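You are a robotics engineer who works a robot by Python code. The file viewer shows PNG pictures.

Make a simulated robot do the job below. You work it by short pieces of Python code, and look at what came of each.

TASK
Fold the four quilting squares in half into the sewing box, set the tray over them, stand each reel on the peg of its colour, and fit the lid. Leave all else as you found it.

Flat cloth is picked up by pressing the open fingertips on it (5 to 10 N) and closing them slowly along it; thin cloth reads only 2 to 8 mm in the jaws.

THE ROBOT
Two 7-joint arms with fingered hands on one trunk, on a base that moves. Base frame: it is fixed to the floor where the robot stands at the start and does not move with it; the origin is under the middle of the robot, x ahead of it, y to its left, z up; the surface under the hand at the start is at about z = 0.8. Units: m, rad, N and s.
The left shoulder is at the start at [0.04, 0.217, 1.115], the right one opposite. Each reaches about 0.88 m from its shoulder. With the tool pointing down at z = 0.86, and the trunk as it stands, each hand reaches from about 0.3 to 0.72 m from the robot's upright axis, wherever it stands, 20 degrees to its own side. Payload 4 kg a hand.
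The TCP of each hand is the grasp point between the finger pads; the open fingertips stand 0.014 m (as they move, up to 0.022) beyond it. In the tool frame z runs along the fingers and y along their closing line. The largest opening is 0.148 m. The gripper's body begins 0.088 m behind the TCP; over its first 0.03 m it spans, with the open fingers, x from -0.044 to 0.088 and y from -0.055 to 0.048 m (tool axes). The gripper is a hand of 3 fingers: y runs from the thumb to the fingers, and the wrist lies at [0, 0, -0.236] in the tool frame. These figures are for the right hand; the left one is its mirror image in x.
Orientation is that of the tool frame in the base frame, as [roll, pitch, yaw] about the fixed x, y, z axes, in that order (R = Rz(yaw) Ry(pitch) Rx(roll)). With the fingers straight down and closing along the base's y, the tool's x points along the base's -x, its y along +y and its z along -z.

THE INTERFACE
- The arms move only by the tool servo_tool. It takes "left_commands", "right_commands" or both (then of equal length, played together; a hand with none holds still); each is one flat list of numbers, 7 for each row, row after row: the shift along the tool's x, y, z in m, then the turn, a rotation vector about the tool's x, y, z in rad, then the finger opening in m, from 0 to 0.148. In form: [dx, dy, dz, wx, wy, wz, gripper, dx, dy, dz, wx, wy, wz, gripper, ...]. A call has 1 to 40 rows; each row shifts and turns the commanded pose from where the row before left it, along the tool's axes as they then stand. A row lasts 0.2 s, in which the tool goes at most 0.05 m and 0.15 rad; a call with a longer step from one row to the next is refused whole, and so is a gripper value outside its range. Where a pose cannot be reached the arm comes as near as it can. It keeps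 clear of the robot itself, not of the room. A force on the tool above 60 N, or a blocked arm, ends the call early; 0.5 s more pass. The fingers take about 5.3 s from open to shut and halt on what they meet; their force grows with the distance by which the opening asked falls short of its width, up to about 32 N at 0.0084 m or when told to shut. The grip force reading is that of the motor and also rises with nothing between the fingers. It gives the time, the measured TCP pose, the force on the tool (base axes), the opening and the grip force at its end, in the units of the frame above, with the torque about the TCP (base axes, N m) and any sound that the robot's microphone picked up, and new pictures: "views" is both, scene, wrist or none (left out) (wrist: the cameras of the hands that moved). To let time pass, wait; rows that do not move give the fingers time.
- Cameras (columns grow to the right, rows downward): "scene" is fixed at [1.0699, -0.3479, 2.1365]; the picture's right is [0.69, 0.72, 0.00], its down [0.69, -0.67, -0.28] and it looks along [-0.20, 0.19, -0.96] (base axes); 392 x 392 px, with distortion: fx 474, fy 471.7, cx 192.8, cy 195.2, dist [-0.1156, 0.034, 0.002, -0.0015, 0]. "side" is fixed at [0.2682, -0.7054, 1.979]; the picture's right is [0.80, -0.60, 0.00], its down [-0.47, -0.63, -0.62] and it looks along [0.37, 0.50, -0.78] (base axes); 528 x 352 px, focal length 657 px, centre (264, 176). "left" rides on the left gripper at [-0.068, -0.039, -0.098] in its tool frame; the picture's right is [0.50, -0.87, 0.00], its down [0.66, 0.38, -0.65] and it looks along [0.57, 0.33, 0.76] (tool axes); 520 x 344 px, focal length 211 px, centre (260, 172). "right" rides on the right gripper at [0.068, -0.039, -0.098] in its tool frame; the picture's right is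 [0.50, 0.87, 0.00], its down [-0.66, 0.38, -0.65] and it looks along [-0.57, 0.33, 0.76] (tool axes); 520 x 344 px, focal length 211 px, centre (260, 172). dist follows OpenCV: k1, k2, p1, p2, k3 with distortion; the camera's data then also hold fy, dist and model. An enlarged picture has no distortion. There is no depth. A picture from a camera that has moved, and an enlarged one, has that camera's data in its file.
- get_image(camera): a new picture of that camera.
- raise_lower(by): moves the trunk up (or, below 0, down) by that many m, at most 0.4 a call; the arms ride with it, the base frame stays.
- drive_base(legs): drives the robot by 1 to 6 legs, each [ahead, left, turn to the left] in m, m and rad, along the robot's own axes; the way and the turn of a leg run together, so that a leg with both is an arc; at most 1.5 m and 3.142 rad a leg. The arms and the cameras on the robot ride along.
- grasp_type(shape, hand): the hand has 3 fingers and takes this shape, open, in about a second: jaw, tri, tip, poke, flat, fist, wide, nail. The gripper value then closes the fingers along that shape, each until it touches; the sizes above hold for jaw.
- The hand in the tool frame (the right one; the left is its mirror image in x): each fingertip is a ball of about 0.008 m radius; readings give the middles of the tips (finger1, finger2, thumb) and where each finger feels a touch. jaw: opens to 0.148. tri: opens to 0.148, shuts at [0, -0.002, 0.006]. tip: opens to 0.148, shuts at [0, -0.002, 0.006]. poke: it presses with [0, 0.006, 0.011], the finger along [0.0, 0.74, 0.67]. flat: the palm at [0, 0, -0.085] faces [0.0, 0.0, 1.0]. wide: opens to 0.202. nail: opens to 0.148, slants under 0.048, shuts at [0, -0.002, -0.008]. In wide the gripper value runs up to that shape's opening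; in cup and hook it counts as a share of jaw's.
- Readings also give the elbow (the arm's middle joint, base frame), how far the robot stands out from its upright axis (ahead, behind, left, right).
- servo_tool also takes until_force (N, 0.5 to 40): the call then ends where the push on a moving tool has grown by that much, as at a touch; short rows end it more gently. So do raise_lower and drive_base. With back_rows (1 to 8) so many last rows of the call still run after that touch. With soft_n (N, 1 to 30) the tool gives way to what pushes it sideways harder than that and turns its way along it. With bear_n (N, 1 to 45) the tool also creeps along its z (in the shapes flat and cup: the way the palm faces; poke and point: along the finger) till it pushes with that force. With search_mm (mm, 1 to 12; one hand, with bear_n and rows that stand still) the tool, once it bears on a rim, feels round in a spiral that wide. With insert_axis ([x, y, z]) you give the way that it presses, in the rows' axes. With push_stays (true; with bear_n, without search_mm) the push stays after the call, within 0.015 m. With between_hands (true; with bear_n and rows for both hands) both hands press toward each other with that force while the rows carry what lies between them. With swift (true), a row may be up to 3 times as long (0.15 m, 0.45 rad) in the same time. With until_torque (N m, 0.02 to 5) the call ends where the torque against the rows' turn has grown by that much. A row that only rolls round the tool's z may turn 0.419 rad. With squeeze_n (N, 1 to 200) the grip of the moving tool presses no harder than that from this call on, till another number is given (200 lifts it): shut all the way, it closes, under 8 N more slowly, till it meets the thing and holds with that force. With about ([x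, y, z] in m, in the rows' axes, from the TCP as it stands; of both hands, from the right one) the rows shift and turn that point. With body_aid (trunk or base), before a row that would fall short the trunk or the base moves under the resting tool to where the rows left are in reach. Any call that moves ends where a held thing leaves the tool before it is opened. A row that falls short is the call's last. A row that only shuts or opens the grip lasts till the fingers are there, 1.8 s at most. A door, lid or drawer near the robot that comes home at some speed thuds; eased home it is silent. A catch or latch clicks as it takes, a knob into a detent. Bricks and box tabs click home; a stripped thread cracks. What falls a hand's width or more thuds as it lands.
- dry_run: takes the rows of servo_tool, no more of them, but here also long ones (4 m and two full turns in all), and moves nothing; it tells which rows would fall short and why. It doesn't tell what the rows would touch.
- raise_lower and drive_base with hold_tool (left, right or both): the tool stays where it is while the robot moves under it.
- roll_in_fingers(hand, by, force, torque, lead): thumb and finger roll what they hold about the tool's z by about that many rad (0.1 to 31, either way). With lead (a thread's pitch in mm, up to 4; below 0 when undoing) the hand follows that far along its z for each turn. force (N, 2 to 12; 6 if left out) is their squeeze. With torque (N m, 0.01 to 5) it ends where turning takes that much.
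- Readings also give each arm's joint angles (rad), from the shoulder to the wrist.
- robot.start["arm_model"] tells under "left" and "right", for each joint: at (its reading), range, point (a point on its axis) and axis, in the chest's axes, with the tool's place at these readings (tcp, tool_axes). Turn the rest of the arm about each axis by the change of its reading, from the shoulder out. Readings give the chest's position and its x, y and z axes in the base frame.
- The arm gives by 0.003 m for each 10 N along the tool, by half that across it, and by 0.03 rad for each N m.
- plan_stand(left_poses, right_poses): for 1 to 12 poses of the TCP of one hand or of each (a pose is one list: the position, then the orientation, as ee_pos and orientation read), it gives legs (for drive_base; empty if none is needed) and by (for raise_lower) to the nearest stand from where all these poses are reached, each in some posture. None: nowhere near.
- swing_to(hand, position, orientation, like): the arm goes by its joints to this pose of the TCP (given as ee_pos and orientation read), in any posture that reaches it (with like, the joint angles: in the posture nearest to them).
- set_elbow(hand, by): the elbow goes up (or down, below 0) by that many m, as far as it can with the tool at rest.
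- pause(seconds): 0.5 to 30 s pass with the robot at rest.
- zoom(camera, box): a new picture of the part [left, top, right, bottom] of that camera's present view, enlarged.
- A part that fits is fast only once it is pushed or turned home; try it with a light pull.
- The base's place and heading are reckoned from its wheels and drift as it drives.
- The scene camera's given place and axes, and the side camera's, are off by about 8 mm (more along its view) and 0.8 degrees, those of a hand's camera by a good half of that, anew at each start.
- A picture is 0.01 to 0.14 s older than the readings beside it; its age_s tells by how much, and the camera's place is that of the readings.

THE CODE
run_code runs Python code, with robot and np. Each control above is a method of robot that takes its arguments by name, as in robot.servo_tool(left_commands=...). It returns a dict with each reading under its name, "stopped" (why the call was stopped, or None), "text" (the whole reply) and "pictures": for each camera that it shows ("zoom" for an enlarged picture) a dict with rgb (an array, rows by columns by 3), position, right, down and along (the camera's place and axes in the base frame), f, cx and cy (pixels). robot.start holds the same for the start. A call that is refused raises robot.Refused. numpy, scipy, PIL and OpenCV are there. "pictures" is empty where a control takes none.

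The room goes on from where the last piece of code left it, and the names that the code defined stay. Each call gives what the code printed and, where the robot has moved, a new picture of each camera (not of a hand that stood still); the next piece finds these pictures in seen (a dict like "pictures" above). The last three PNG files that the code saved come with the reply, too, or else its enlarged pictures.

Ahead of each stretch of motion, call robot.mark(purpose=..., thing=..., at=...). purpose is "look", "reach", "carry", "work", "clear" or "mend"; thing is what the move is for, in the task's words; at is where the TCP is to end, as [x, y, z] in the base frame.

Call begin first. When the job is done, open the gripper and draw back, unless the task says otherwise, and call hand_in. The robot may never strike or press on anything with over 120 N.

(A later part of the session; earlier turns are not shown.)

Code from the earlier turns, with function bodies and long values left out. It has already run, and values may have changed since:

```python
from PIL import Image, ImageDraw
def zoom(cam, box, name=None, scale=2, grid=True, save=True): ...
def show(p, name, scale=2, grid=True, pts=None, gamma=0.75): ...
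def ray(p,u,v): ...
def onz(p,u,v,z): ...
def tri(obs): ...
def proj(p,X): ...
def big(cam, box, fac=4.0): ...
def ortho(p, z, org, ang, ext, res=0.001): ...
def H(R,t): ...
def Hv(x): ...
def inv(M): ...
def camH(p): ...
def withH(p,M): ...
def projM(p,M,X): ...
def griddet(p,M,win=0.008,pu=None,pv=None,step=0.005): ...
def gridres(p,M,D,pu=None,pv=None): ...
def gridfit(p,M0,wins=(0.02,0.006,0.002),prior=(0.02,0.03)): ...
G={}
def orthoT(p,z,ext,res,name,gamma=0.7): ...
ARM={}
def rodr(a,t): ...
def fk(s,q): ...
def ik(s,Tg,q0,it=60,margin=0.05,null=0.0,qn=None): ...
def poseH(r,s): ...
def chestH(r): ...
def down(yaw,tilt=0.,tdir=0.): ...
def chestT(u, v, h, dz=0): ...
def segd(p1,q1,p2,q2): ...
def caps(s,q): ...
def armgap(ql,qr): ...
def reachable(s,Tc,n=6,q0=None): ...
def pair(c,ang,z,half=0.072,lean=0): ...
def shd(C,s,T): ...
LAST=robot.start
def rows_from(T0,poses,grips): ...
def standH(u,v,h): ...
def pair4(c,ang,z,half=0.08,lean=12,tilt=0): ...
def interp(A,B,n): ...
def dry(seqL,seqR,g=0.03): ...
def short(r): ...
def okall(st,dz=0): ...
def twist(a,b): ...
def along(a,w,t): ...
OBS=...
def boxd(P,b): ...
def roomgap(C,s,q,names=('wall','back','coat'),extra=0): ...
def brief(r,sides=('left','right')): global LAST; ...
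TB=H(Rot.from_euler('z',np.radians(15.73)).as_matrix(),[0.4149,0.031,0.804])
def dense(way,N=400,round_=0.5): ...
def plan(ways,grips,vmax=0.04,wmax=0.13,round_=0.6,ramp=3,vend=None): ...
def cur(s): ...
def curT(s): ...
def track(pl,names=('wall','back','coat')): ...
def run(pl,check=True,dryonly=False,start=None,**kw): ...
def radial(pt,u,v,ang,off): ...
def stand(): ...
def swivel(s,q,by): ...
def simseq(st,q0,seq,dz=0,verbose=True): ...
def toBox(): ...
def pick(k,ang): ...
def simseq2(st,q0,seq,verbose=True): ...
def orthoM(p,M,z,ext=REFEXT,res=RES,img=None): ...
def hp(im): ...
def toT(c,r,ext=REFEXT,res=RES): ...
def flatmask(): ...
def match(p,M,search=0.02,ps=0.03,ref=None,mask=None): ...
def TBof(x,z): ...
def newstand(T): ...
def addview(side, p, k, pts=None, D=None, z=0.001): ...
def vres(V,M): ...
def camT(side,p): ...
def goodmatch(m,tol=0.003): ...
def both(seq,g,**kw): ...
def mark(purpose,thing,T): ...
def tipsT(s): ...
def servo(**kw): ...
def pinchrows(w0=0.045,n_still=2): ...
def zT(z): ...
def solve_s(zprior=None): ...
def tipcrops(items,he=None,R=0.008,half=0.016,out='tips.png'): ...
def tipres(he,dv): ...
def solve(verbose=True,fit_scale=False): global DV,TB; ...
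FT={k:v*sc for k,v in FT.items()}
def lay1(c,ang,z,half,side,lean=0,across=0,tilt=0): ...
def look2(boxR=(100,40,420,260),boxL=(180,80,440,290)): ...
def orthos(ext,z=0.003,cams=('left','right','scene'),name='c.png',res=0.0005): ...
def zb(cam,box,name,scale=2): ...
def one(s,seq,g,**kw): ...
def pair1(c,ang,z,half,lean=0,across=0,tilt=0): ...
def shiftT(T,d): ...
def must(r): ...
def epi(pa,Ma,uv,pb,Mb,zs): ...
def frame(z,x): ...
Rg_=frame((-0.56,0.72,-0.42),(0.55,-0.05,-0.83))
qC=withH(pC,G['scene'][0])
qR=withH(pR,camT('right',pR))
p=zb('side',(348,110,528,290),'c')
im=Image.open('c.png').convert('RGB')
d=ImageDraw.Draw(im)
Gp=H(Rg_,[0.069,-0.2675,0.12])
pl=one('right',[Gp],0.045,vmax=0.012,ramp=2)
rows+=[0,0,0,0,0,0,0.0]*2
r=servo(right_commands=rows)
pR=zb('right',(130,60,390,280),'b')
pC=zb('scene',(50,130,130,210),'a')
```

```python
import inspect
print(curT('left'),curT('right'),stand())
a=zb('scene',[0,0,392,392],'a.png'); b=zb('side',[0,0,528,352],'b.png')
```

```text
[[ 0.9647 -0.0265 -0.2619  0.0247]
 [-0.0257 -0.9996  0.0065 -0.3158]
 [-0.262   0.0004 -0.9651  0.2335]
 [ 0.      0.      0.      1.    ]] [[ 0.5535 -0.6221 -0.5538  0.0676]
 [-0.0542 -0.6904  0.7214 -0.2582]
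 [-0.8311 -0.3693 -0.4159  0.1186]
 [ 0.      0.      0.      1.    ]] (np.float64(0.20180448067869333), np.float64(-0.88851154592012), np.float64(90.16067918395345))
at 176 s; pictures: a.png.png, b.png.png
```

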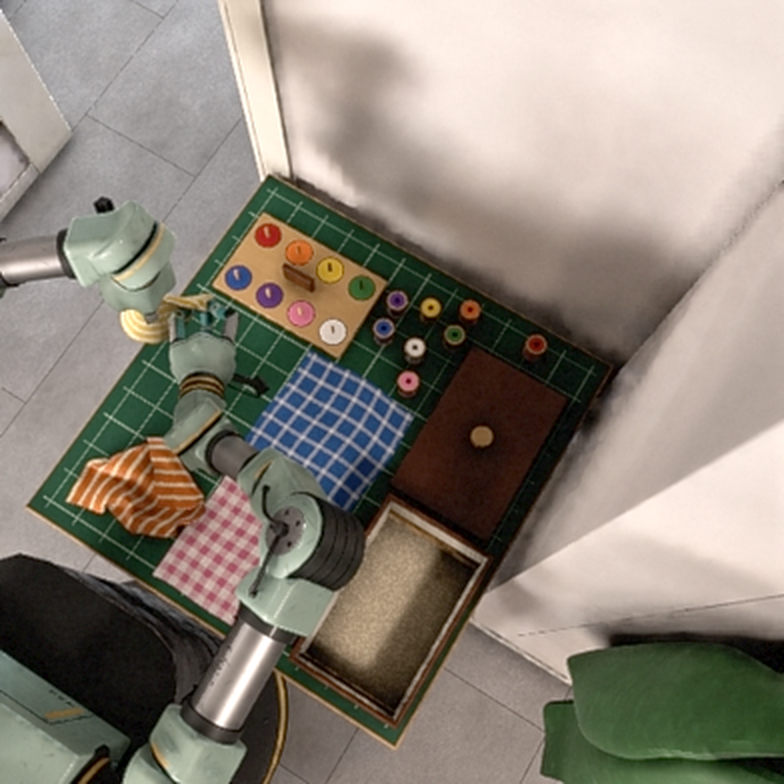

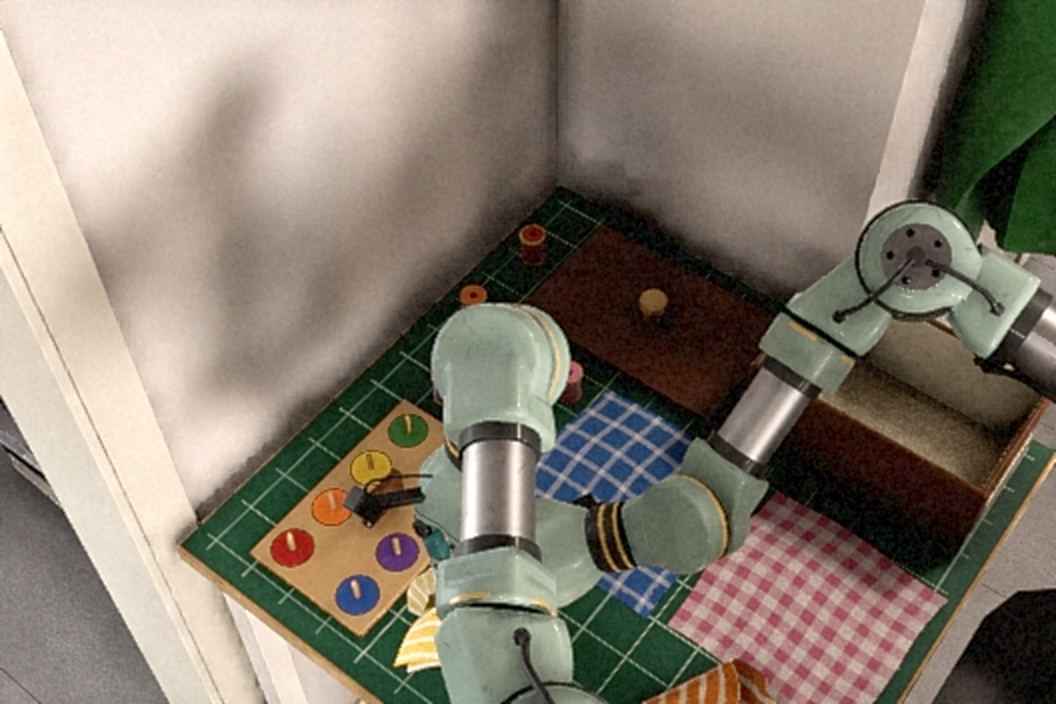

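```python
print(OBS)
print(LAST['text'])
a=zb('left',[0,0,520,344],'a'); b=zb('right',[0,0,520,344],'b')
```

```text
{'wall': ([-0.06, 0.04, -1], [0.7, 0.185, 2]), 'back': ([0.64, -0.37, -1], [1.5, 0.1, 2]), 'coat': ([0.75, -0.63, 0], [1.3, -0.36, 1]), 'table': (array([-0.0272, -0.6348, -0.0302]), array([0.6277, 0.0282, 0.    ])), 'box': (array([ 0.4403, -0.6066,  0.    ]), array([ 0.6086, -0.3496,  0.1189])), 'rear': ([-1.5, -0.42, -1], [-0.875, 0.18, 2])}
time: 171.9
left_ee_pos: [0.5335, -0.2737, 1.0335]
left_orientation: [3.142, 0.265, 0.257]
left_wrist_force: [-0.3, 1.0, 0.0]
left_mean force: [-0.15, 1.09, -0.01]
left_wrist_torque: [-0.14, -0.06, 0.04]
left_grip_width: 0.0
left_gripper_force: 32.1
left_shape: jaw
left_fingertips: [[0.0011, 0.0079, 0.0047], [0.0086, 0.0039, 0.0077], [-0.0003, -0.0071, 0.0069]]
left_joint angles: [1.901, 0.354, -1.669, 1.276, -2.37, 2.405, -0.056]
left_elbow: [0.455, -0.502, 1.226]
right_ee_pos: [0.5585, -0.2063, 0.9187]
right_orientation: [-2.414, 0.981, 0.187]
right_wrist_force: [-1.1, -0.9, 0.8]
right_mean force: [-0.98, -0.9, 0.65]
right_wrist_torque: [-0.05, -0.24, -0.09]
right_grip_width: 0.0175
right_gripper_force: 32.3
right_shape: jaw
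right_fingertips: [[0.0071, 0.0039, 0.001], [-0.0051, 0.0041, 0.0009], [0.0001, -0.0109, 0.0027]]
right_joint angles: [1.808, 0.07, -2.229, 1.682, 0.354, -0.841, 0.311]
right_elbow: [0.96, -0.328, 1.183]
right joints allow a turn about the tool's z of: [4.538, -3.84]
trunk travel left (down, up): [-0.284, 0.221]
robot x, y, heading: [0.8635, -0.7732, 1.857]
stands out: [0.65, 0.28, 0.39, 0.29]
chest position: [0.8611, -0.7679, 1.1137]
chest axes: [[-0.2813, 0.9596, -0.0053], [-0.9596, -0.2813, -0.0006], [-0.0021, 0.0049, 1.0]]
at 179 s; pictures: a.png, b.png
```

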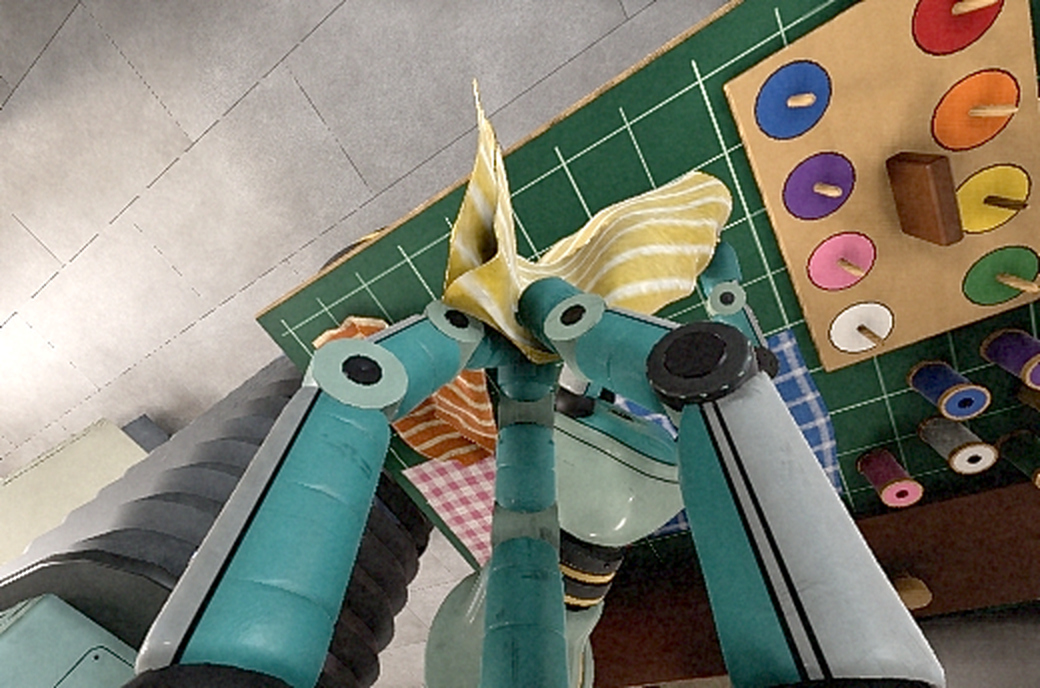

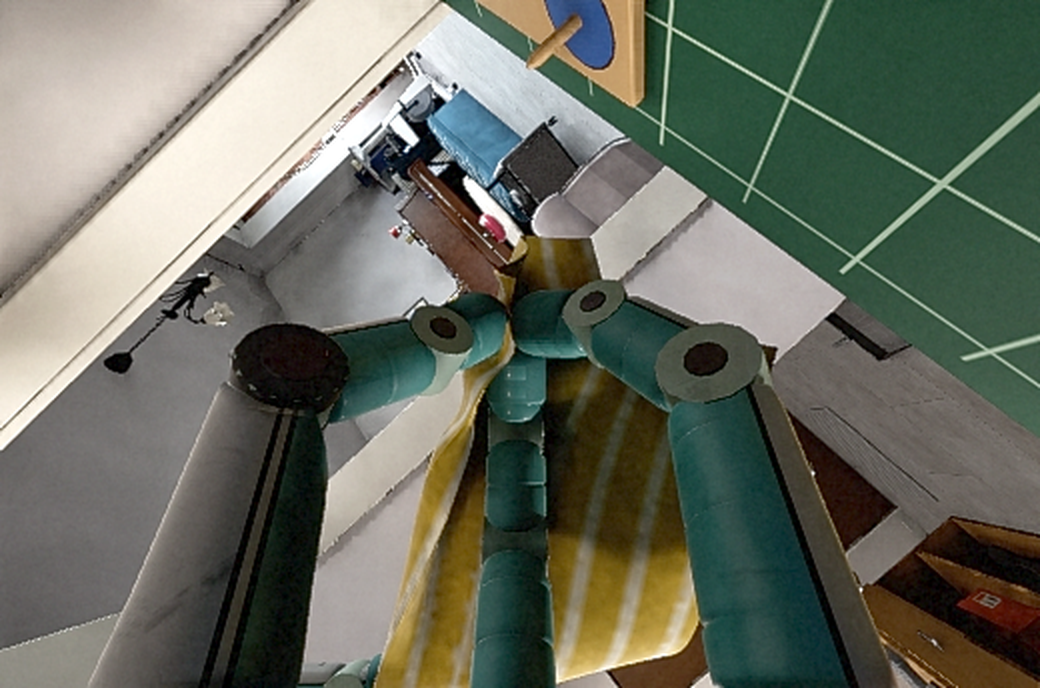

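```python
print(ARM['right']['rng'].T); print(ARM['left']['rng'].T)
q0={s:LAST[s+'_joint angles'] for s in ARM}
def simv(st,q0,seq,n=8):
    q={s:np.array(q0[s]) for s in ARM}; C=chestT(*st); Tp={s:C@fk(s,q[s])[0] for s in ARM}
    for name,tg in seq:
        if name=='turn':
            C=chestT(*tg); Tp={s:C@fk(s,q[s])[0] for s in ARM}; print('turn',{s:np.round(Tp[s][:3,3],3) for s in ARM}); continue
        tg={'left':tg[0],'right':tg[1]}; em={'left':0,'right':0}; g=9; ag=9
        PP={s:interp(Tp[s],tg[s],n) for s in ARM}
        for i in range(n):
            for s in ARM:
                q[s],e=ik(s,inv(C)@PP[s][i],q[s],margin=0.05); em[s]=max(em[s],e)
            g=min(g,min(roomgap(C,'right',q['right'],('coat','back')).values())); ag=min(ag,armgap(q['left'],q['right']))
        Tp=tg; print(name,round(em['left'],3),round(em['right'],3),'gap',g,'arm',round(ag,3),np.round(q['left'],2),np.round(q['right'],2))
    return q
st=stand()
for a_,c_ in [(150,(0.2,-0.40)),(125,(0.27,-0.40)),(165,(0.15,-0.38))]:
    print('---',a_,c_)
    simv(st,q0,[('lvl',pair1(c_,a_,0.25,0.064,8)),('turn',(st[0],st[1],55)),('above',pair1((0.57,-0.478),90,0.25,0.064,8)),('in',pair1((0.57,-0.478),90,0.105,0.064,4)),('lay',pair1((0.495,-0.478),90,0.04,0.064,0))])
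```

```text
[[-1.1519 -0.4014 -2.5656  0.0349 -2.8623 -2.8623 -3.002 ]
 [ 2.9671  2.5656  2.5656  2.5133  2.8623  2.8623  3.002 ]]
[[-1.1519 -0.4014 -2.5656  0.0349 -2.8623 -2.8623 -3.002 ]
 [ 2.9671  2.5656  2.5656  2.5133  2.8623  2.8623  3.002 ]]
--- 150 (0.2, -0.4)
lvl 0.0 0.0 gap 0.191 arm 0.044 [ 1.79  0.32 -1.35  1.36 -2.13  2.28 -0.23] [ 2.46  0.28 -2.27  1.79  2.74 -1.2  -1.28]
turn {'left': array([ 0.455, -0.43 ,  0.25 ]), 'right': array([ 0.509, -0.546,  0.25 ])}
above 0.003 0.0 gap 0.101 arm 0.048 [ 1.87 -0.28 -1.7   0.19 -2.08  2.39 -1.35] [ 2.5   0.27 -2.45  1.72  2.77 -1.16 -1.04]
in 0.02 0.0 gap 0.101 arm 0.032 [ 1.62 -0.35 -1.58  0.08 -2.2   2.11 -1.24] [ 2.24  0.22 -2.52  1.8   2.46 -0.89 -0.95]
lay 0.073 0.0 gap 0.112 arm -0.015 [ 1.53 -0.35 -2.52  0.08 -1.35  2.05 -1.25] [ 2.14  0.01 -2.52  1.83  2.38 -0.76 -0.78]
--- 125 (0.27, -0.4)
lvl 0.0 0.0 gap 0.168 arm 0.038 [ 1.85  0.02 -1.48  0.96 -2.06  2.26 -0.77] [ 2.59  0.35 -2.4   1.95  2.69 -1.11 -0.9 ]
turn {'left': array([ 0.539, -0.464,  0.25 ]), 'right': array([ 0.539, -0.592,  0.25 ])}
above 0.003 0.0 gap 0.103 arm 0.047 [ 1.87 -0.28 -1.7   0.19 -2.07  2.39 -1.35] [ 2.47  0.3  -2.39  1.72  2.73 -1.2  -0.98]
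in 0.02 0.0 gap 0.103 arm 0.032 [ 1.62 -0.35 -1.58  0.08 -2.2   2.11 -1.24] [ 2.23  0.23 -2.5   1.8   2.44 -0.9  -0.94]
lay 0.073 0.0 gap 0.11 arm -0.015 [ 1.53 -0.35 -2.52  0.08 -1.35  2.05 -1.25] [ 2.14  0.01 -2.52  1.83  2.38 -0.76 -0.78]
--- 165 (0.15, -0.38)
lvl 0.0 0.0 gap 0.194 arm 0.047 [ 1.77  0.46 -1.32  1.44 -2.17  2.3  -0.05] [ 2.32  0.19 -2.17  1.55  2.78 -1.35 -1.51]
turn {'left': array([ 0.411, -0.394,  0.25 ]), 'right': array([ 0.493, -0.492,  0.25 ])}
above 0.003 0.0 gap 0.101 arm 0.046 [ 1.87 -0.28 -1.7   0.19 -2.08  2.39 -1.35] [ 2.5   0.27 -2.45  1.72  2.78 -1.16 -1.05]
in 0.02 0.0 gap 0.101 arm 0.032 [ 1.62 -0.35 -1.58  0.08 -2.2   2.11 -1.24] [ 2.24  0.22 -2.52  1.8   2.46 -0.89 -0.95]
lay 0.073 0.0 gap 0.112 arm -0.015 [ 1.53 -0.35 -2.52  0.08 -1.35  2.05 -1.25] [ 2.14  0.01 -2.52  1.83  2.38 -0.76 -0.78]
at 179 s; pictures: none, as the robot has not moved
```

```python
def dryseq(seq,verbose=True):
    """seq of (name,pair) or ('turn',stand[,dz]) ; emulates base moves"""
    st0=stand(); M=np.eye(4); Ps={s:[] for s in ARM}; names=[]; prev={s:curT(s) for s in ARM}
    for name,tg in seq:
        if name=='turn':
            M=chestT(*st0)@inv(chestT(*tg)); continue
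        for s,T in zip(('left','right'),tg):
            T=prev[s] if T is None else M@T
            Ps[s].append(TB@T); prev[s]=T
        names.append(name)
    cmd={s+'_commands':rows_from(cur(s),Ps[s],[0.]*len(Ps[s])) for s in ARM}
    t=robot.dry_run(**cmd); 
    if verbose: print(names,t['text'][:600])
    return t
for stn in [(0.202,-0.889,55),(0.202,-0.889,45),(0.202,-0.889,35),(0.27,-0.87,45),(0.3,-0.87,55)]:
    print('---',stn)
    seq=[('lvl',pair1((0.2,-0.40),145,0.25,0.064,8)),('turn',stn),('above',pair1((0.57,-0.478),90,0.24,0.064,8)),('in',pair1((0.57,-0.478),90,0.105,0.064,4)),('lay',pair1((0.495,-0.478),90,0.04,0.064,0))]
    simv(st,q0,seq); dryseq(seq)
```

```text
--- (0.202, -0.889, 55)
lvl 0.0 0.0 gap 0.191 arm 0.043 [ 1.8   0.3  -1.38  1.31 -2.11  2.28 -0.34] [ 2.48  0.27 -2.28  1.81  2.73 -1.18 -1.18]
turn {'left': array([ 0.46 , -0.428,  0.25 ]), 'right': array([ 0.504, -0.549,  0.25 ])}
above 0.001 0.0 gap 0.102 arm 0.047 [ 1.85 -0.28 -1.69  0.19 -2.08  2.37 -1.34] [ 2.48  0.28 -2.44  1.74  2.74 -1.14 -1.02]
in 0.02 0.0 gap 0.102 arm 0.032 [ 1.62 -0.35 -1.58  0.08 -2.19  2.11 -1.24] [ 2.24  0.22 -2.52  1.8   2.46 -0.89 -0.95]
lay 0.073 0.0 gap 0.112 arm -0.015 [ 1.53 -0.35 -2.52  0.08 -1.36  2.05 -1.25] [ 2.14  0.01 -2.52  1.82  2.39 -0.76 -0.78]
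['lvl', 'above', 'in', 'lay'] every row is in reach
left fingertips at the last pose, as now bent (base frame): [[0.672, -0.255, 0.837], [0.68, -0.257, 0.834], [0.68, -0.243, 0.834]]
right fingertips at the last pose, as now bent (base frame): [[0.78, -0.335, 0.839], [0.769, -0.328, 0.839], [0.782, -0.32, 0.838]]
--- (0.202, -0.889, 45)
lvl 0.0 0.0 gap 0.191 arm 0.043 [ 1.8   0.3  -1.38  1.31 -2.11  2.28 -0.34] [ 2.48  0.27 -2.28  1.81  2.73 -1.18 -1.18]
turn {'left': array([ 0.536, -0.48 ,  0.25 ]), 'right': array([ 0.558, -0.606,  0.25 ])}
above 0.0 0.0 gap 0.1 arm 0.048 [ 1.84  0.18 -1.55  0.86 -2.08  2.27 -0.87] [ 2.39  0.12 -2.32  1.56  2.8  -1.21 -1.1 ]
in 0.0 0.0 gap 0.1 arm 0.018 [ 1.59  0.25 -1.49  1.11 -2.19  2.02 -0.59] [ 2.18  0.03 -2.43  1.62  2.58 -0.95 -1.08]
lay 0.0 0.0 gap 0.11 arm -0.019 [ 1.46  0.47 -1.49  1.53 -2.3   1.94 -0.36] [ 2.11 -0.17 -2.45  1.66  2.54 -0.83 -0.94]
['lvl', 'above', 'in', 'lay'] every row is in reach
left fingertips at the last pose, as now bent (base frame): [[0.585, -0.297, 0.837], [0.593, -0.296, 0.834], [0.591, -0.283, 0.834]]
right fingertips at the last pose, as now bent (base frame): [[0.705, -0.357, 0.839], [0.693, -0.351, 0.839], [0.704, -0.342, 0.838]]
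--- (0.202, -0.889, 35)
lvl 0.0 0.0 gap 0.191 arm 0.043 [ 1.8   0.3  -1.38  1.31 -2.11  2.28 -0.34] [ 2.48  0.27 -2.28  1.81  2.73 -1.18 -1.18]
turn {'left': array([ 0.602, -0.544,  0.25 ]), 'right': array([ 0.602, -0.672,  0.25 ])}
above 0.0 0.0 gap 0.078 arm 0.049 [ 1.83  0.47 -1.52  1.15 -2.1   2.28 -0.7 ] [ 2.29 -0.04 -2.17  1.38  2.81 -1.32 -1.12]
in 0.0 0.0 gap 0.1 arm 0.017 [ 1.57  0.53 -1.46  1.35 -2.21  2.04 -0.46] [ 2.09 -0.12 -2.29  1.43  2.61 -1.09 -1.11]
lay 0.0 0.0 gap 0.11 arm -0.018 [ 1.42  0.72 -1.46  1.72 -2.31  1.96 -0.26] [ 2.04 -0.3  -2.33  1.48  2.57 -0.98 -0.97]
['lvl', 'above', 'in', 'lay'] every row is in reach
left fingertips at the last pose, as now bent (base frame): [[0.506, -0.352, 0.837], [0.514, -0.351, 0.834], [0.51, -0.338, 0.834]]
right fingertips at the last pose, as now bent (base frame): [[0.635, -0.391, 0.839], [0.623, -0.388, 0.839], [0.632, -0.376, 0.838]]
--- (0.27, -0.87, 45)
lvl 0.0 0.0 gap 0.191 arm 0.043 [ 1.8   0.3  -1.38  1.31 -2.11  2.28 -0.34] [ 2.48  0.27 -2.28  1.81  2.73 -1.18 -1.18]
turn {'left': array([ 0.604, -0.461,  0.25 ]), 'right': array([ 0.626, -0.587,  0.25 ])}
above 0.0 0.0 gap 0.049 arm 0.045 [ 1.81  0.41 -1.45  1.32 -2.08  2.27 -0.62] [ 2.49  0.06 -2.28  1.75  2.79 -1.09 -0.98]
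in 0.0 0.0 gap 0.103 arm 0.011 [ 1.55  0.45 -1.44  1.51 -2.22  2.06 -0.41] [ 2.28 -0.07 -2.42  1.81  2.55 -0.8  -0.95]
lay 0.0 0.0 gap 0.109 arm -0.023 [ 1.42  0.64 -1.46  1.84 -2.33  1.98 -0.24] [ 2.2  -0.29 -2.43  1.79  2.54 -0.69 -0.82]
['lvl', 'above', 'in', 'lay'] every row is in reach
left fingertips at the last pose, as now bent (base frame): [[0.569, -0.365, 0.837], [0.577, -0.365, 0.834], [0.575, -0.352, 0.834]]
right fingertips at the last pose, as now bent (base frame): [[0.689, -0.426, 0.839], [0.677, -0.42, 0.839], [0.689, -0.41, 0.838]]
--- (0.3, -0.87, 55)
lvl 0.0 0.0 gap 0.191 arm 0.043 [ 1.8   0.3  -1.38  1.31 -2.11  2.28 -0.34] [ 2.48  0.27 -2.28  1.81  2.73 -1.18 -1.18]
turn {'left': array([ 0.558, -0.409,  0.25 ]), 'right': array([ 0.602, -0.53 ,  0.25 ])}
above 0.0 0.0 gap 0.062 arm 0.042 [ 1.82  0.24 -1.46  1.24 -2.06  2.26 -0.7 ] [ 2.59  0.15 -2.37  1.92  2.76 -1.   -0.87]
in 0.0 0.0 gap 0.083 arm 0.007 [ 1.57  0.28 -1.46  1.44 -2.2   2.05 -0.49] [ 2.36 -0.   -2.52  1.99  2.48 -0.66 -0.82]
lay 0.0 0.0 gap 0.084 arm -0.028 [ 1.44  0.48 -1.49  1.77 -2.32  1.97 -0.32] [ 2.26 -0.25 -2.5   1.94  2.48 -0.55 -0.69]
['lvl', 'above', 'in', 'lay'] every row is in reach
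left fingertips at the last pose, as now bent (base frame): [[0.625, -0.344, 0.837], [0.633, -0.345, 0.834], [0.634, -0.331, 0.834]]
right fingertips at the last pose, as now bent (base frame): [[0.734, -0.424, 0.839], [0.723, -0.417, 0.839], [0.736, -0.409, 0.838]]
at 183 s; pictures: scene, side
```

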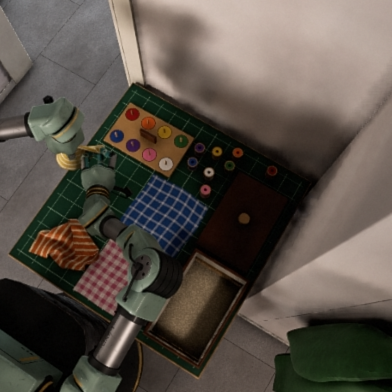

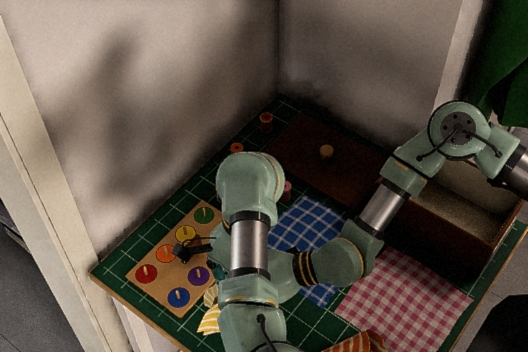

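```python
P1=pair1((0.172,-0.338),135,0.26,0.064,6)
pl=both([P1],0.0,vmax=0.018,wmax=0.07)
print(len(pl['left'][0]),track(pl,('coat','box','wall')))
d=[np.linalg.norm(a[:3,3]-b[:3,3]) for a,b in zip(pl['left'][0],pl['right'][0])]; print(np.round(d,3))
mark('carry','yellow quilting square',P1[0])
r=must(run(pl))
a=zb('left',[0,0,520,344],'a'); b=zb('right',[0,0,520,344],'b')
```

```text
18 {'left': (array([ 1.88,  0.16, -1.58,  0.85, -2.09,  2.27, -0.88]), array([-0.044, -0.499,  0.425]), {'coat': 0.562, 'box': 0.329, 'wall': 0.228}), 'right': (array([ 2.37,  0.12, -2.26,  1.5 ,  2.82, -1.34, -1.04]), array([ 0.44 , -0.578,  0.563]), {'coat': 0.249, 'box': 0.174, 'wall': 0.281})}
[0.132 0.127 0.118 0.111 0.104 0.098 0.094 0.091 0.09  0.09  0.091 0.095 0.099 0.105 0.112 0.12  0.125 0.128]
18 rows
t 187.4 stopped: None | robot [0.8635, -0.7732, 1.857]
  left pos [ 0.6256 -0.2225  1.0609] F [0.0, 0.2, -0.2] T [-0.06, 0.0, 0.02] w 0.0 gf 32.0 q [1.89, 0.171, -1.576, 0.88, -2.075, 2.271, -0.85] elb [0.516, -0.472, 1.228]
  right pos [ 0.7373 -0.2828  1.0604] F [0.2, 0.3, -0.3] T [-0.06, 0.06, 0.02] w 0.0136 gf 31.6 q [2.234, 0.216, -2.004, 1.508, 2.665, -1.546, -0.81] elb [1.027, -0.378, 1.327]
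  >> left joints allow a turn about the tool's z of: [2.094, -4.189]
  >> right joints allow a turn about the tool's z of: [4.014, -3.142]
at 188 s; pictures: scene, right, left, side, a.png, b.png
```

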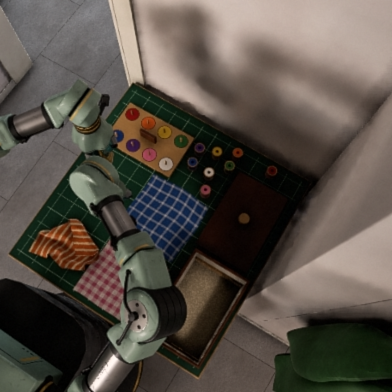

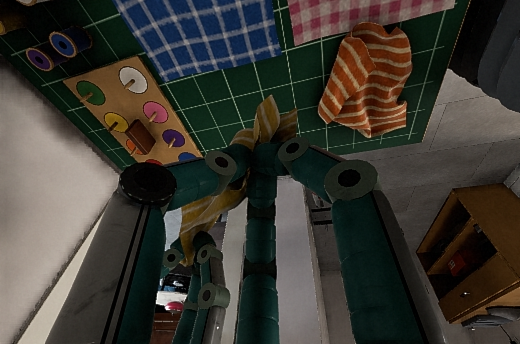

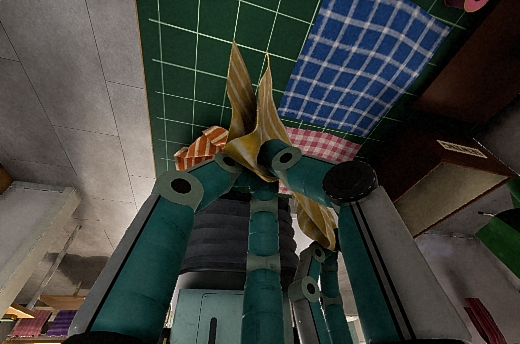

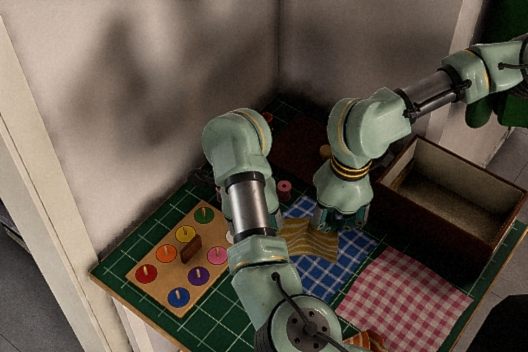

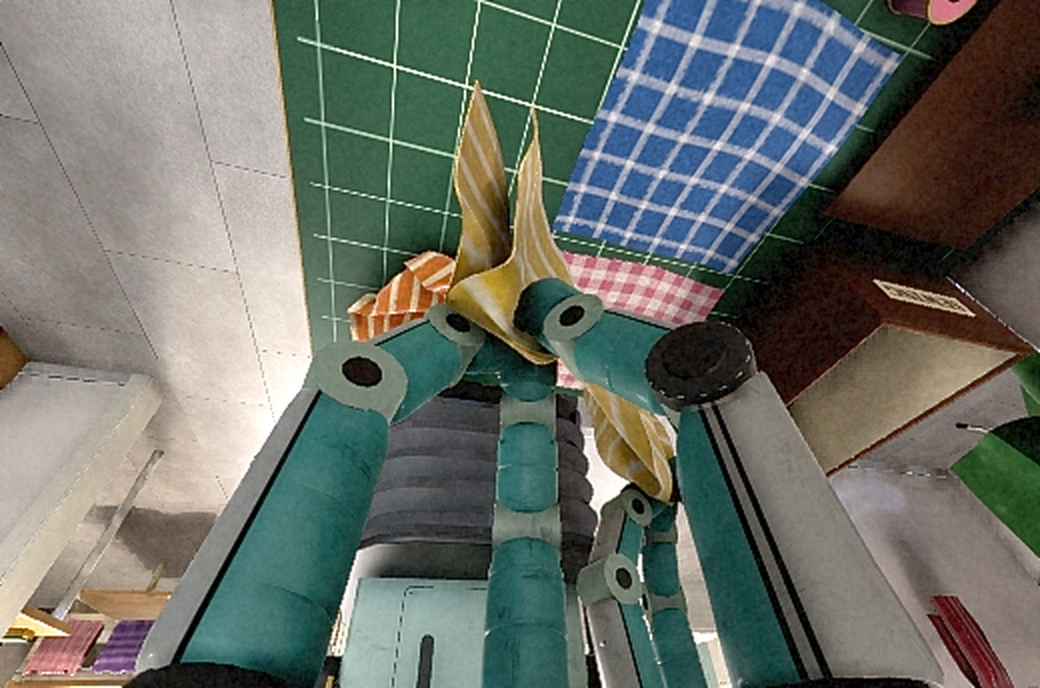

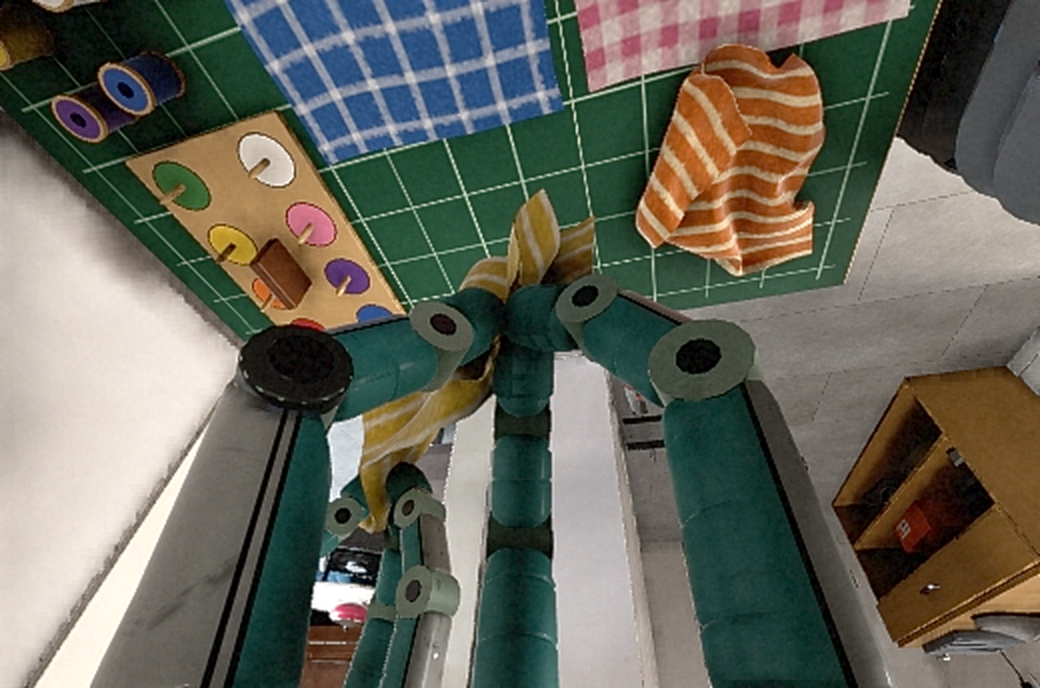

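```python
a=zb('side',[240,180,390,280],'a')
```

```text
at 191 s; pictures: a.png
```

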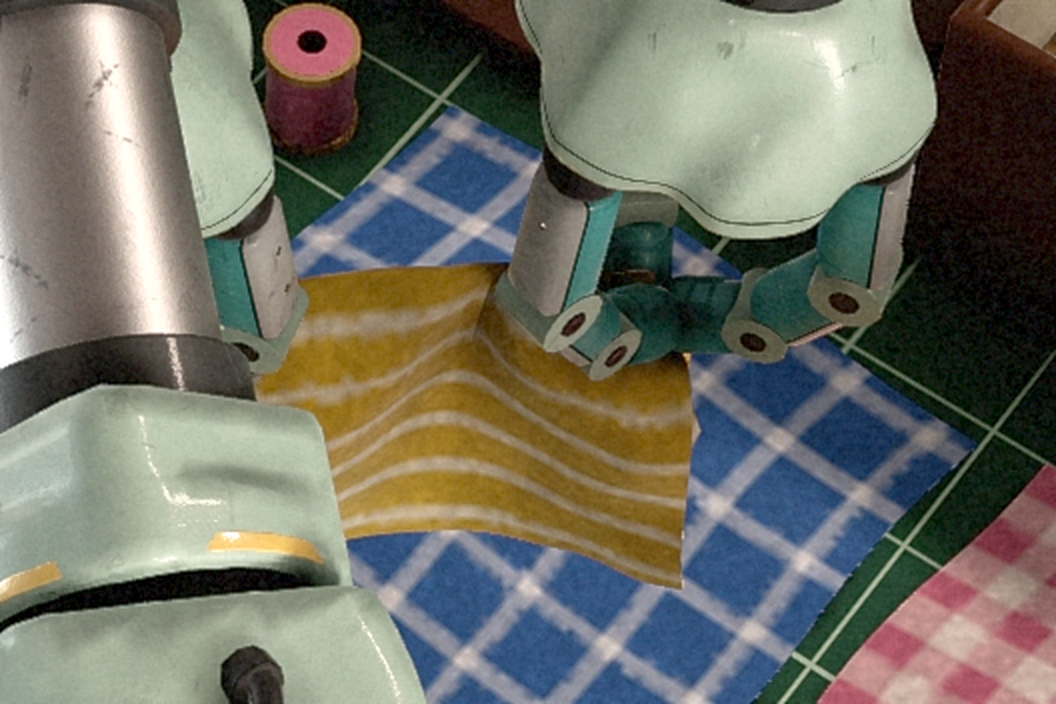

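```python
mark('carry','yellow quilting square',H(np.eye(3),[0.57,-0.414,0.26]))
r=robot.drive_base(legs=[[0,0,-np.radians(45.16)]]); brief(r); print(stand())
PL=big('left',[0,0,520,344],1.5); PR=big('right',[0,0,520,344],1.5)
show(PL,'a',1.3,grid=False,gamma=0.6); show(PR,'b',1.3,grid=False,gamma=0.6)
print(curT('left')[:3,3],curT('right')[:3,3])
```

```text
t 193.9 stopped: stopped in leg 1: the robot was blocked (no touch is felt but through what it carries); the commanded pose is now the measured one | robot [0.8604, -0.7728, 1.244]
  left pos [ 0.9843 -0.1858  1.0602] F [0.2, 0.2, -0.2] T [-0.06, 0.01, 0.02] w 0.0 gf 31.9 q [1.888, 0.171, -1.576, 0.88, -2.075, 2.269, -0.848] elb [0.751, -0.327, 1.228]
  right pos [ 1.0408 -0.2992  1.0593] F [-0.3, 0.1, 0.0] T [-0.01, -0.05, 0.02] w 0.0136 gf 32.0 q [2.232, 0.215, -2.002, 1.508, 2.662, -1.545, -0.808] elb [1.224, -0.543, 1.327]
  >> the trunk leant on something, up to 50 N
  >> stops so far: 1
  >> stopped in leg 1: the robot was blocked (no touch is felt but through what it carries); the commanded pose is now the measured one
(np.float64(0.19893998660329254), np.float64(-0.8872606769972838), np.float64(55.03835568495916))
[ 0.4821 -0.3574  0.2602] [ 0.5047 -0.4821  0.2594]
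at 194 s; pictures: scene, right, left, side, a.png, b.png
```

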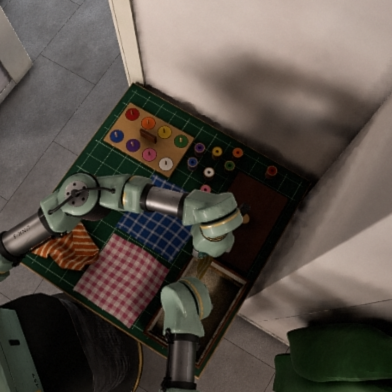

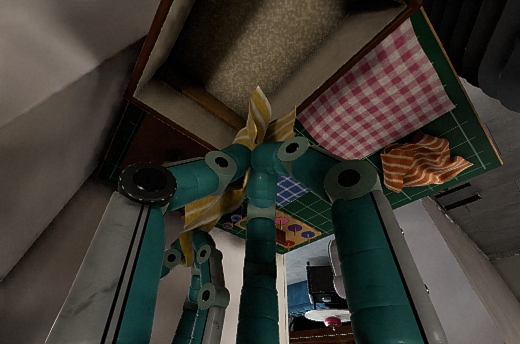

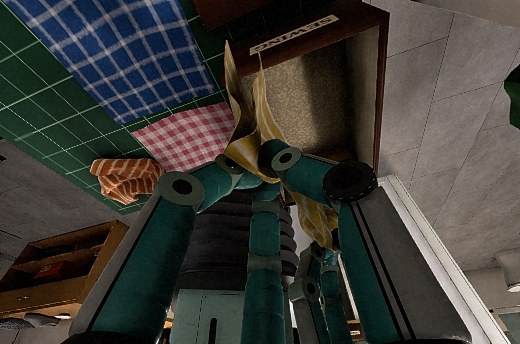

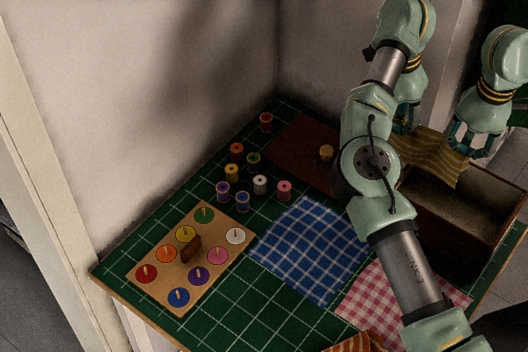

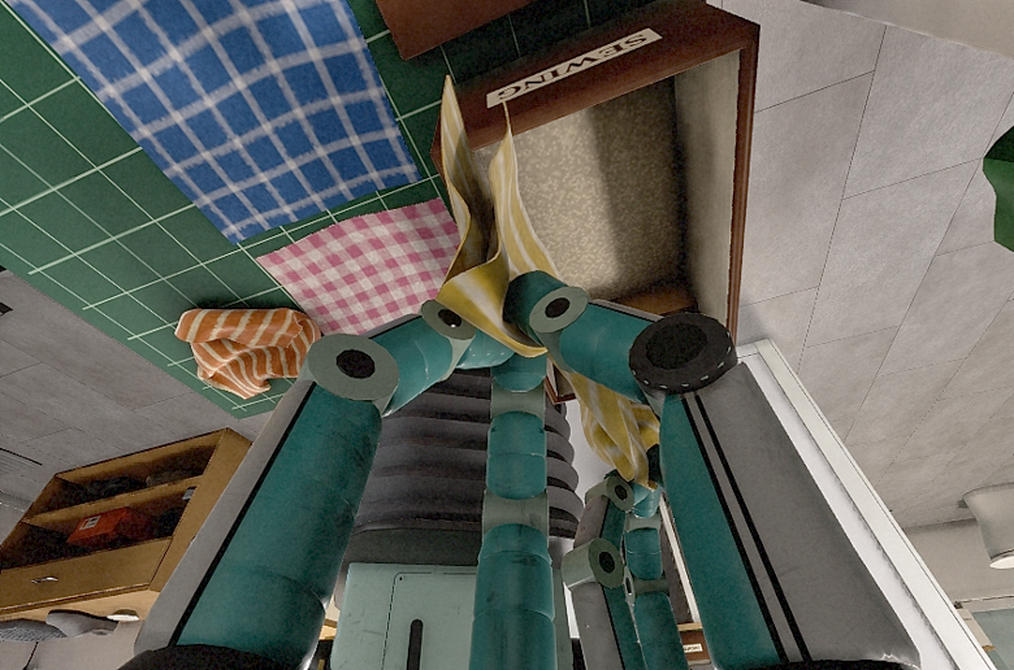

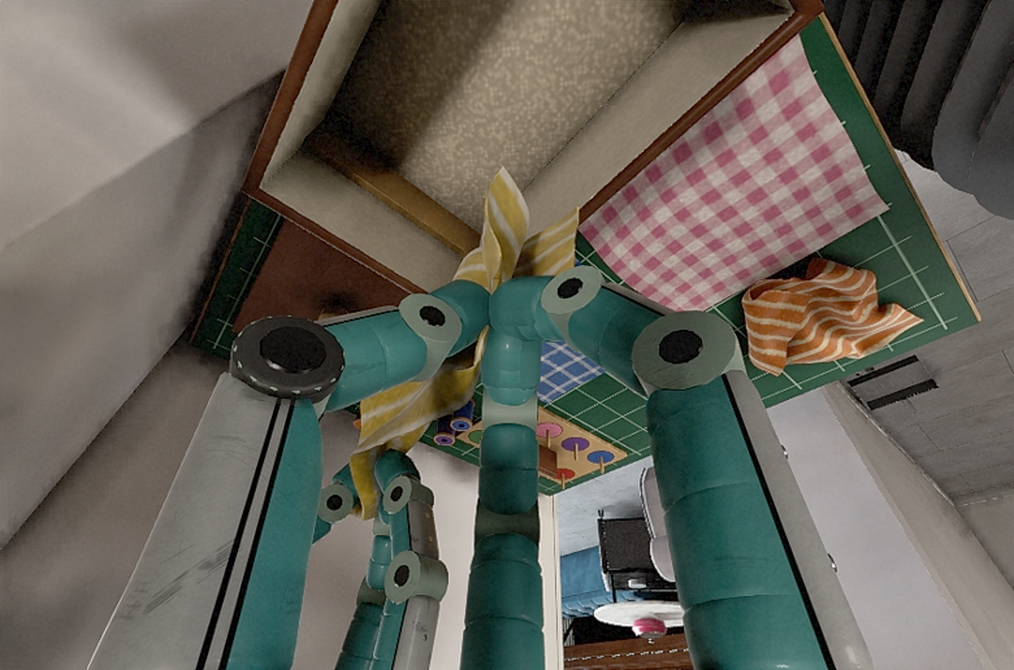

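```python
a=zb('scene',[0,250,170,392],'a'); b=zb('side',[330,220,528,352],'b')
for s,P in (('left',PL),('right',PR)):
    M0=camT(s,P); m,o=match(P,M0); g=goodmatch(m)
    print(s,len(m),len(g),np.round(g[:,4:6].mean(0),4) if len(g) else None)
    try:
        M,D,e=gridfit(P,M0); print(len(D),np.round(M[:3,3]-M0[:3,3],4),np.std(e))
    except Exception as ex: print(ex)
```

```text
left 181 152 [-0.0047  0.0016]
360 [-0.0039  0.0037 -0.0007] 0.00019591841169928998
right 130 93 [-0.0039  0.0001]
284 [-0.0037  0.0026 -0.0009] 0.00027559102499771955
at 198 s; pictures: a.png, b.png
```

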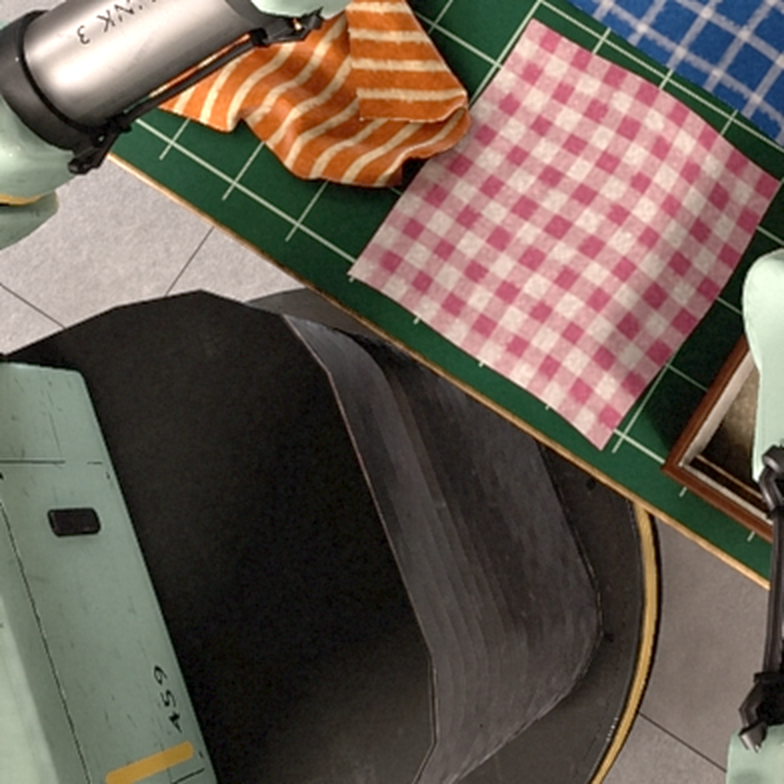

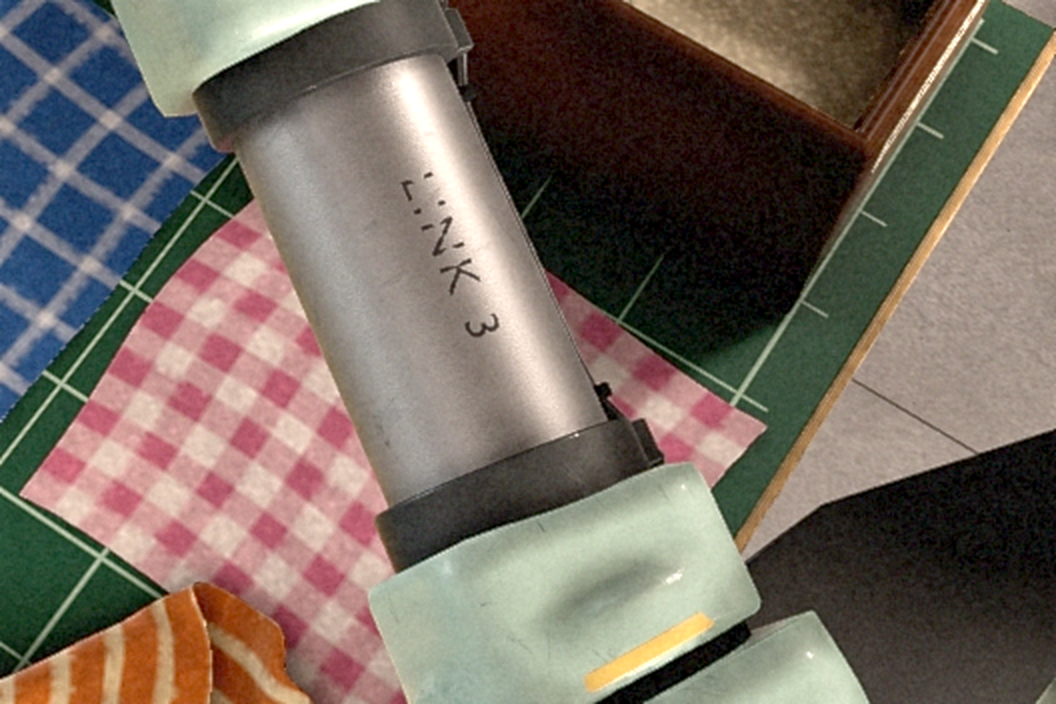

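```python
def register(pics,verbose=False):
    global TB
    k=newstand(TB); n=0
    for s,P in pics:
        M0=camT(s,P)
        try:
            M,D,e=gridfit(P,M0)
            if len(D)>30: addview(s,P,k,D=D); n+=1
            print(s,len(D),np.round(M[:3,3]-M0[:3,3],4),round(float(np.std(e)),5))
        except Exception as ex: print(s,'fail',ex)
    solve(verbose); print('stand',np.round(stand(),4))
register([('left',PL),('right',PR)])
st=stand(); q0={s:LAST[s+'_joint angles'] for s in ARM}
for stn in [(0.2,-0.915,45),(0.24,-0.915,45),(0.27,-0.915,50)]:
    print('---',stn)
    seq=[('turn',stn),('above',pair1((0.57,-0.478),90,0.24,0.064,6)),('in',pair1((0.57,-0.478),90,0.105,0.064,4)),('lay',pair1((0.495,-0.478),90,0.04,0.064,3)),('up',pair1((0.5,-0.478),90,0.18,0.064,4)),
         ('pink',pair1((0.3,-0.518),88,0.015,0.075,0)),('blue',pair1((0.3,-0.301),88,0.015,0.075,0))]
    simv(st,q0,seq,4)
```

```text
left 360 [-0.0039  0.0037 -0.0007] 0.0002
right 284 [-0.0037  0.0026 -0.0009] 0.00028
stand [ 0.1955 -0.8866 55.3604]
--- (0.2, -0.915, 45)
turn {'left': array([ 0.568, -0.443,  0.26 ]), 'right': array([ 0.568, -0.57 ,  0.259])}
above 0.0 0.0 gap 0.106 arm 0.03 [ 1.86  0.15 -1.62  0.74 -2.08  2.25 -0.97] [ 2.17  0.15 -2.01  1.4   2.65 -1.54 -0.84]
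in 0.0 0.0 gap 0.104 arm 0.011 [ 1.61  0.23 -1.53  0.99 -2.15  2.   -0.69] [ 1.96  0.13 -2.09  1.5   2.37 -1.31 -0.81]
lay 0.0 0.0 gap 0.115 arm -0.006 [ 1.47  0.48 -1.51  1.4  -2.22  1.9  -0.48] [ 1.9  -0.01 -2.14  1.59  2.22 -1.15 -0.63]
up 0.0 0.0 gap 0.142 arm -0.003 [ 1.74  0.44 -1.52  1.31 -2.11  2.13 -0.63] [ 2.13  0.05 -2.02  1.55  2.53 -1.38 -0.69]
pink 0.0 0.0 gap 0.169 arm -0.016 [ 1.36  0.98 -1.51  2.14 -2.32  1.87 -0.26] [ 1.9  -0.35 -2.03  1.78  2.11 -1.13 -0.03]
blue 0.0 0.099 gap 0.188 arm -0.013 [ 1.45  0.9  -1.57  1.27 -2.16  1.77 -1.  ] [ 1.5  -0.35 -1.71  1.02  1.97 -1.54 -0.35]
--- (0.24, -0.915, 45)
turn {'left': array([ 0.608, -0.443,  0.26 ]), 'right': array([ 0.608, -0.57 ,  0.259])}
above 0.0 0.0 gap 0.079 arm 0.028 [ 1.85  0.31 -1.57  1.03 -2.08  2.25 -0.83] [ 2.2   0.11 -1.99  1.47  2.65 -1.5  -0.76]
in 0.0 0.0 gap 0.092 arm 0.007 [ 1.59  0.37 -1.51  1.22 -2.17  2.01 -0.6 ] [ 1.99  0.08 -2.1   1.57  2.36 -1.26 -0.72]
lay 0.0 0.0 gap 0.1 arm -0.008 [ 1.45  0.59 -1.49  1.56 -2.23  1.92 -0.44] [ 1.92 -0.09 -2.14  1.63  2.22 -1.11 -0.55]
up 0.0 0.0 gap 0.122 arm -0.005 [ 1.73  0.56 -1.5   1.48 -2.12  2.15 -0.58] [ 2.16 -0.01 -2.    1.59  2.54 -1.34 -0.61]
pink 0.0 0.0 gap 0.149 arm -0.013 [ 1.34  1.09 -1.5   2.22 -2.32  1.86 -0.28] [ 1.6  -0.35 -1.78  1.74  2.04 -1.61  0.25]
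blue 0.0 0.117 gap 0.15 arm -0.004 [ 1.43  1.01 -1.54  1.36 -2.17  1.77 -1.02] [ 1.52 -0.35 -1.77  1.12  1.97 -1.45 -0.28]
--- (0.27, -0.915, 50)
turn {'left': array([ 0.595, -0.413,  0.26 ]), 'right': array([ 0.607, -0.539,  0.259])}
above 0.0 0.0 gap 0.073 arm 0.026 [ 1.85  0.27 -1.56  1.06 -2.07  2.24 -0.84] [ 2.25  0.16 -2.02  1.6   2.63 -1.44 -0.66]
in 0.0 0.0 gap 0.073 arm 0.004 [ 1.59  0.33 -1.51  1.25 -2.17  2.01 -0.61] [ 2.04  0.12 -2.13  1.69  2.32 -1.19 -0.61]
lay 0.0 0.0 gap 0.08 arm -0.01 [ 1.45  0.54 -1.5   1.58 -2.24  1.92 -0.46] [ 1.96 -0.06 -2.17  1.72  2.18 -1.05 -0.42]
up 0.0 0.0 gap 0.09 arm -0.007 [ 1.73  0.51 -1.49  1.49 -2.11  2.15 -0.61] [ 2.2   0.02 -2.02  1.69  2.52 -1.29 -0.51]
pink 0.0 0.0 gap 0.122 arm -0.012 [ 1.35  1.06 -1.51  2.22 -2.32  1.86 -0.34] [ 1.59 -0.35 -1.78  1.75  2.04 -1.62  0.35]
blue 0.0 0.108 gap 0.134 arm -0.004 [ 1.44  0.94 -1.56  1.32 -2.17  1.77 -1.07] [ 1.52 -0.35 -1.77  1.09  1.99 -1.48 -0.22]
at 198 s; pictures: none, as the robot has not moved
```

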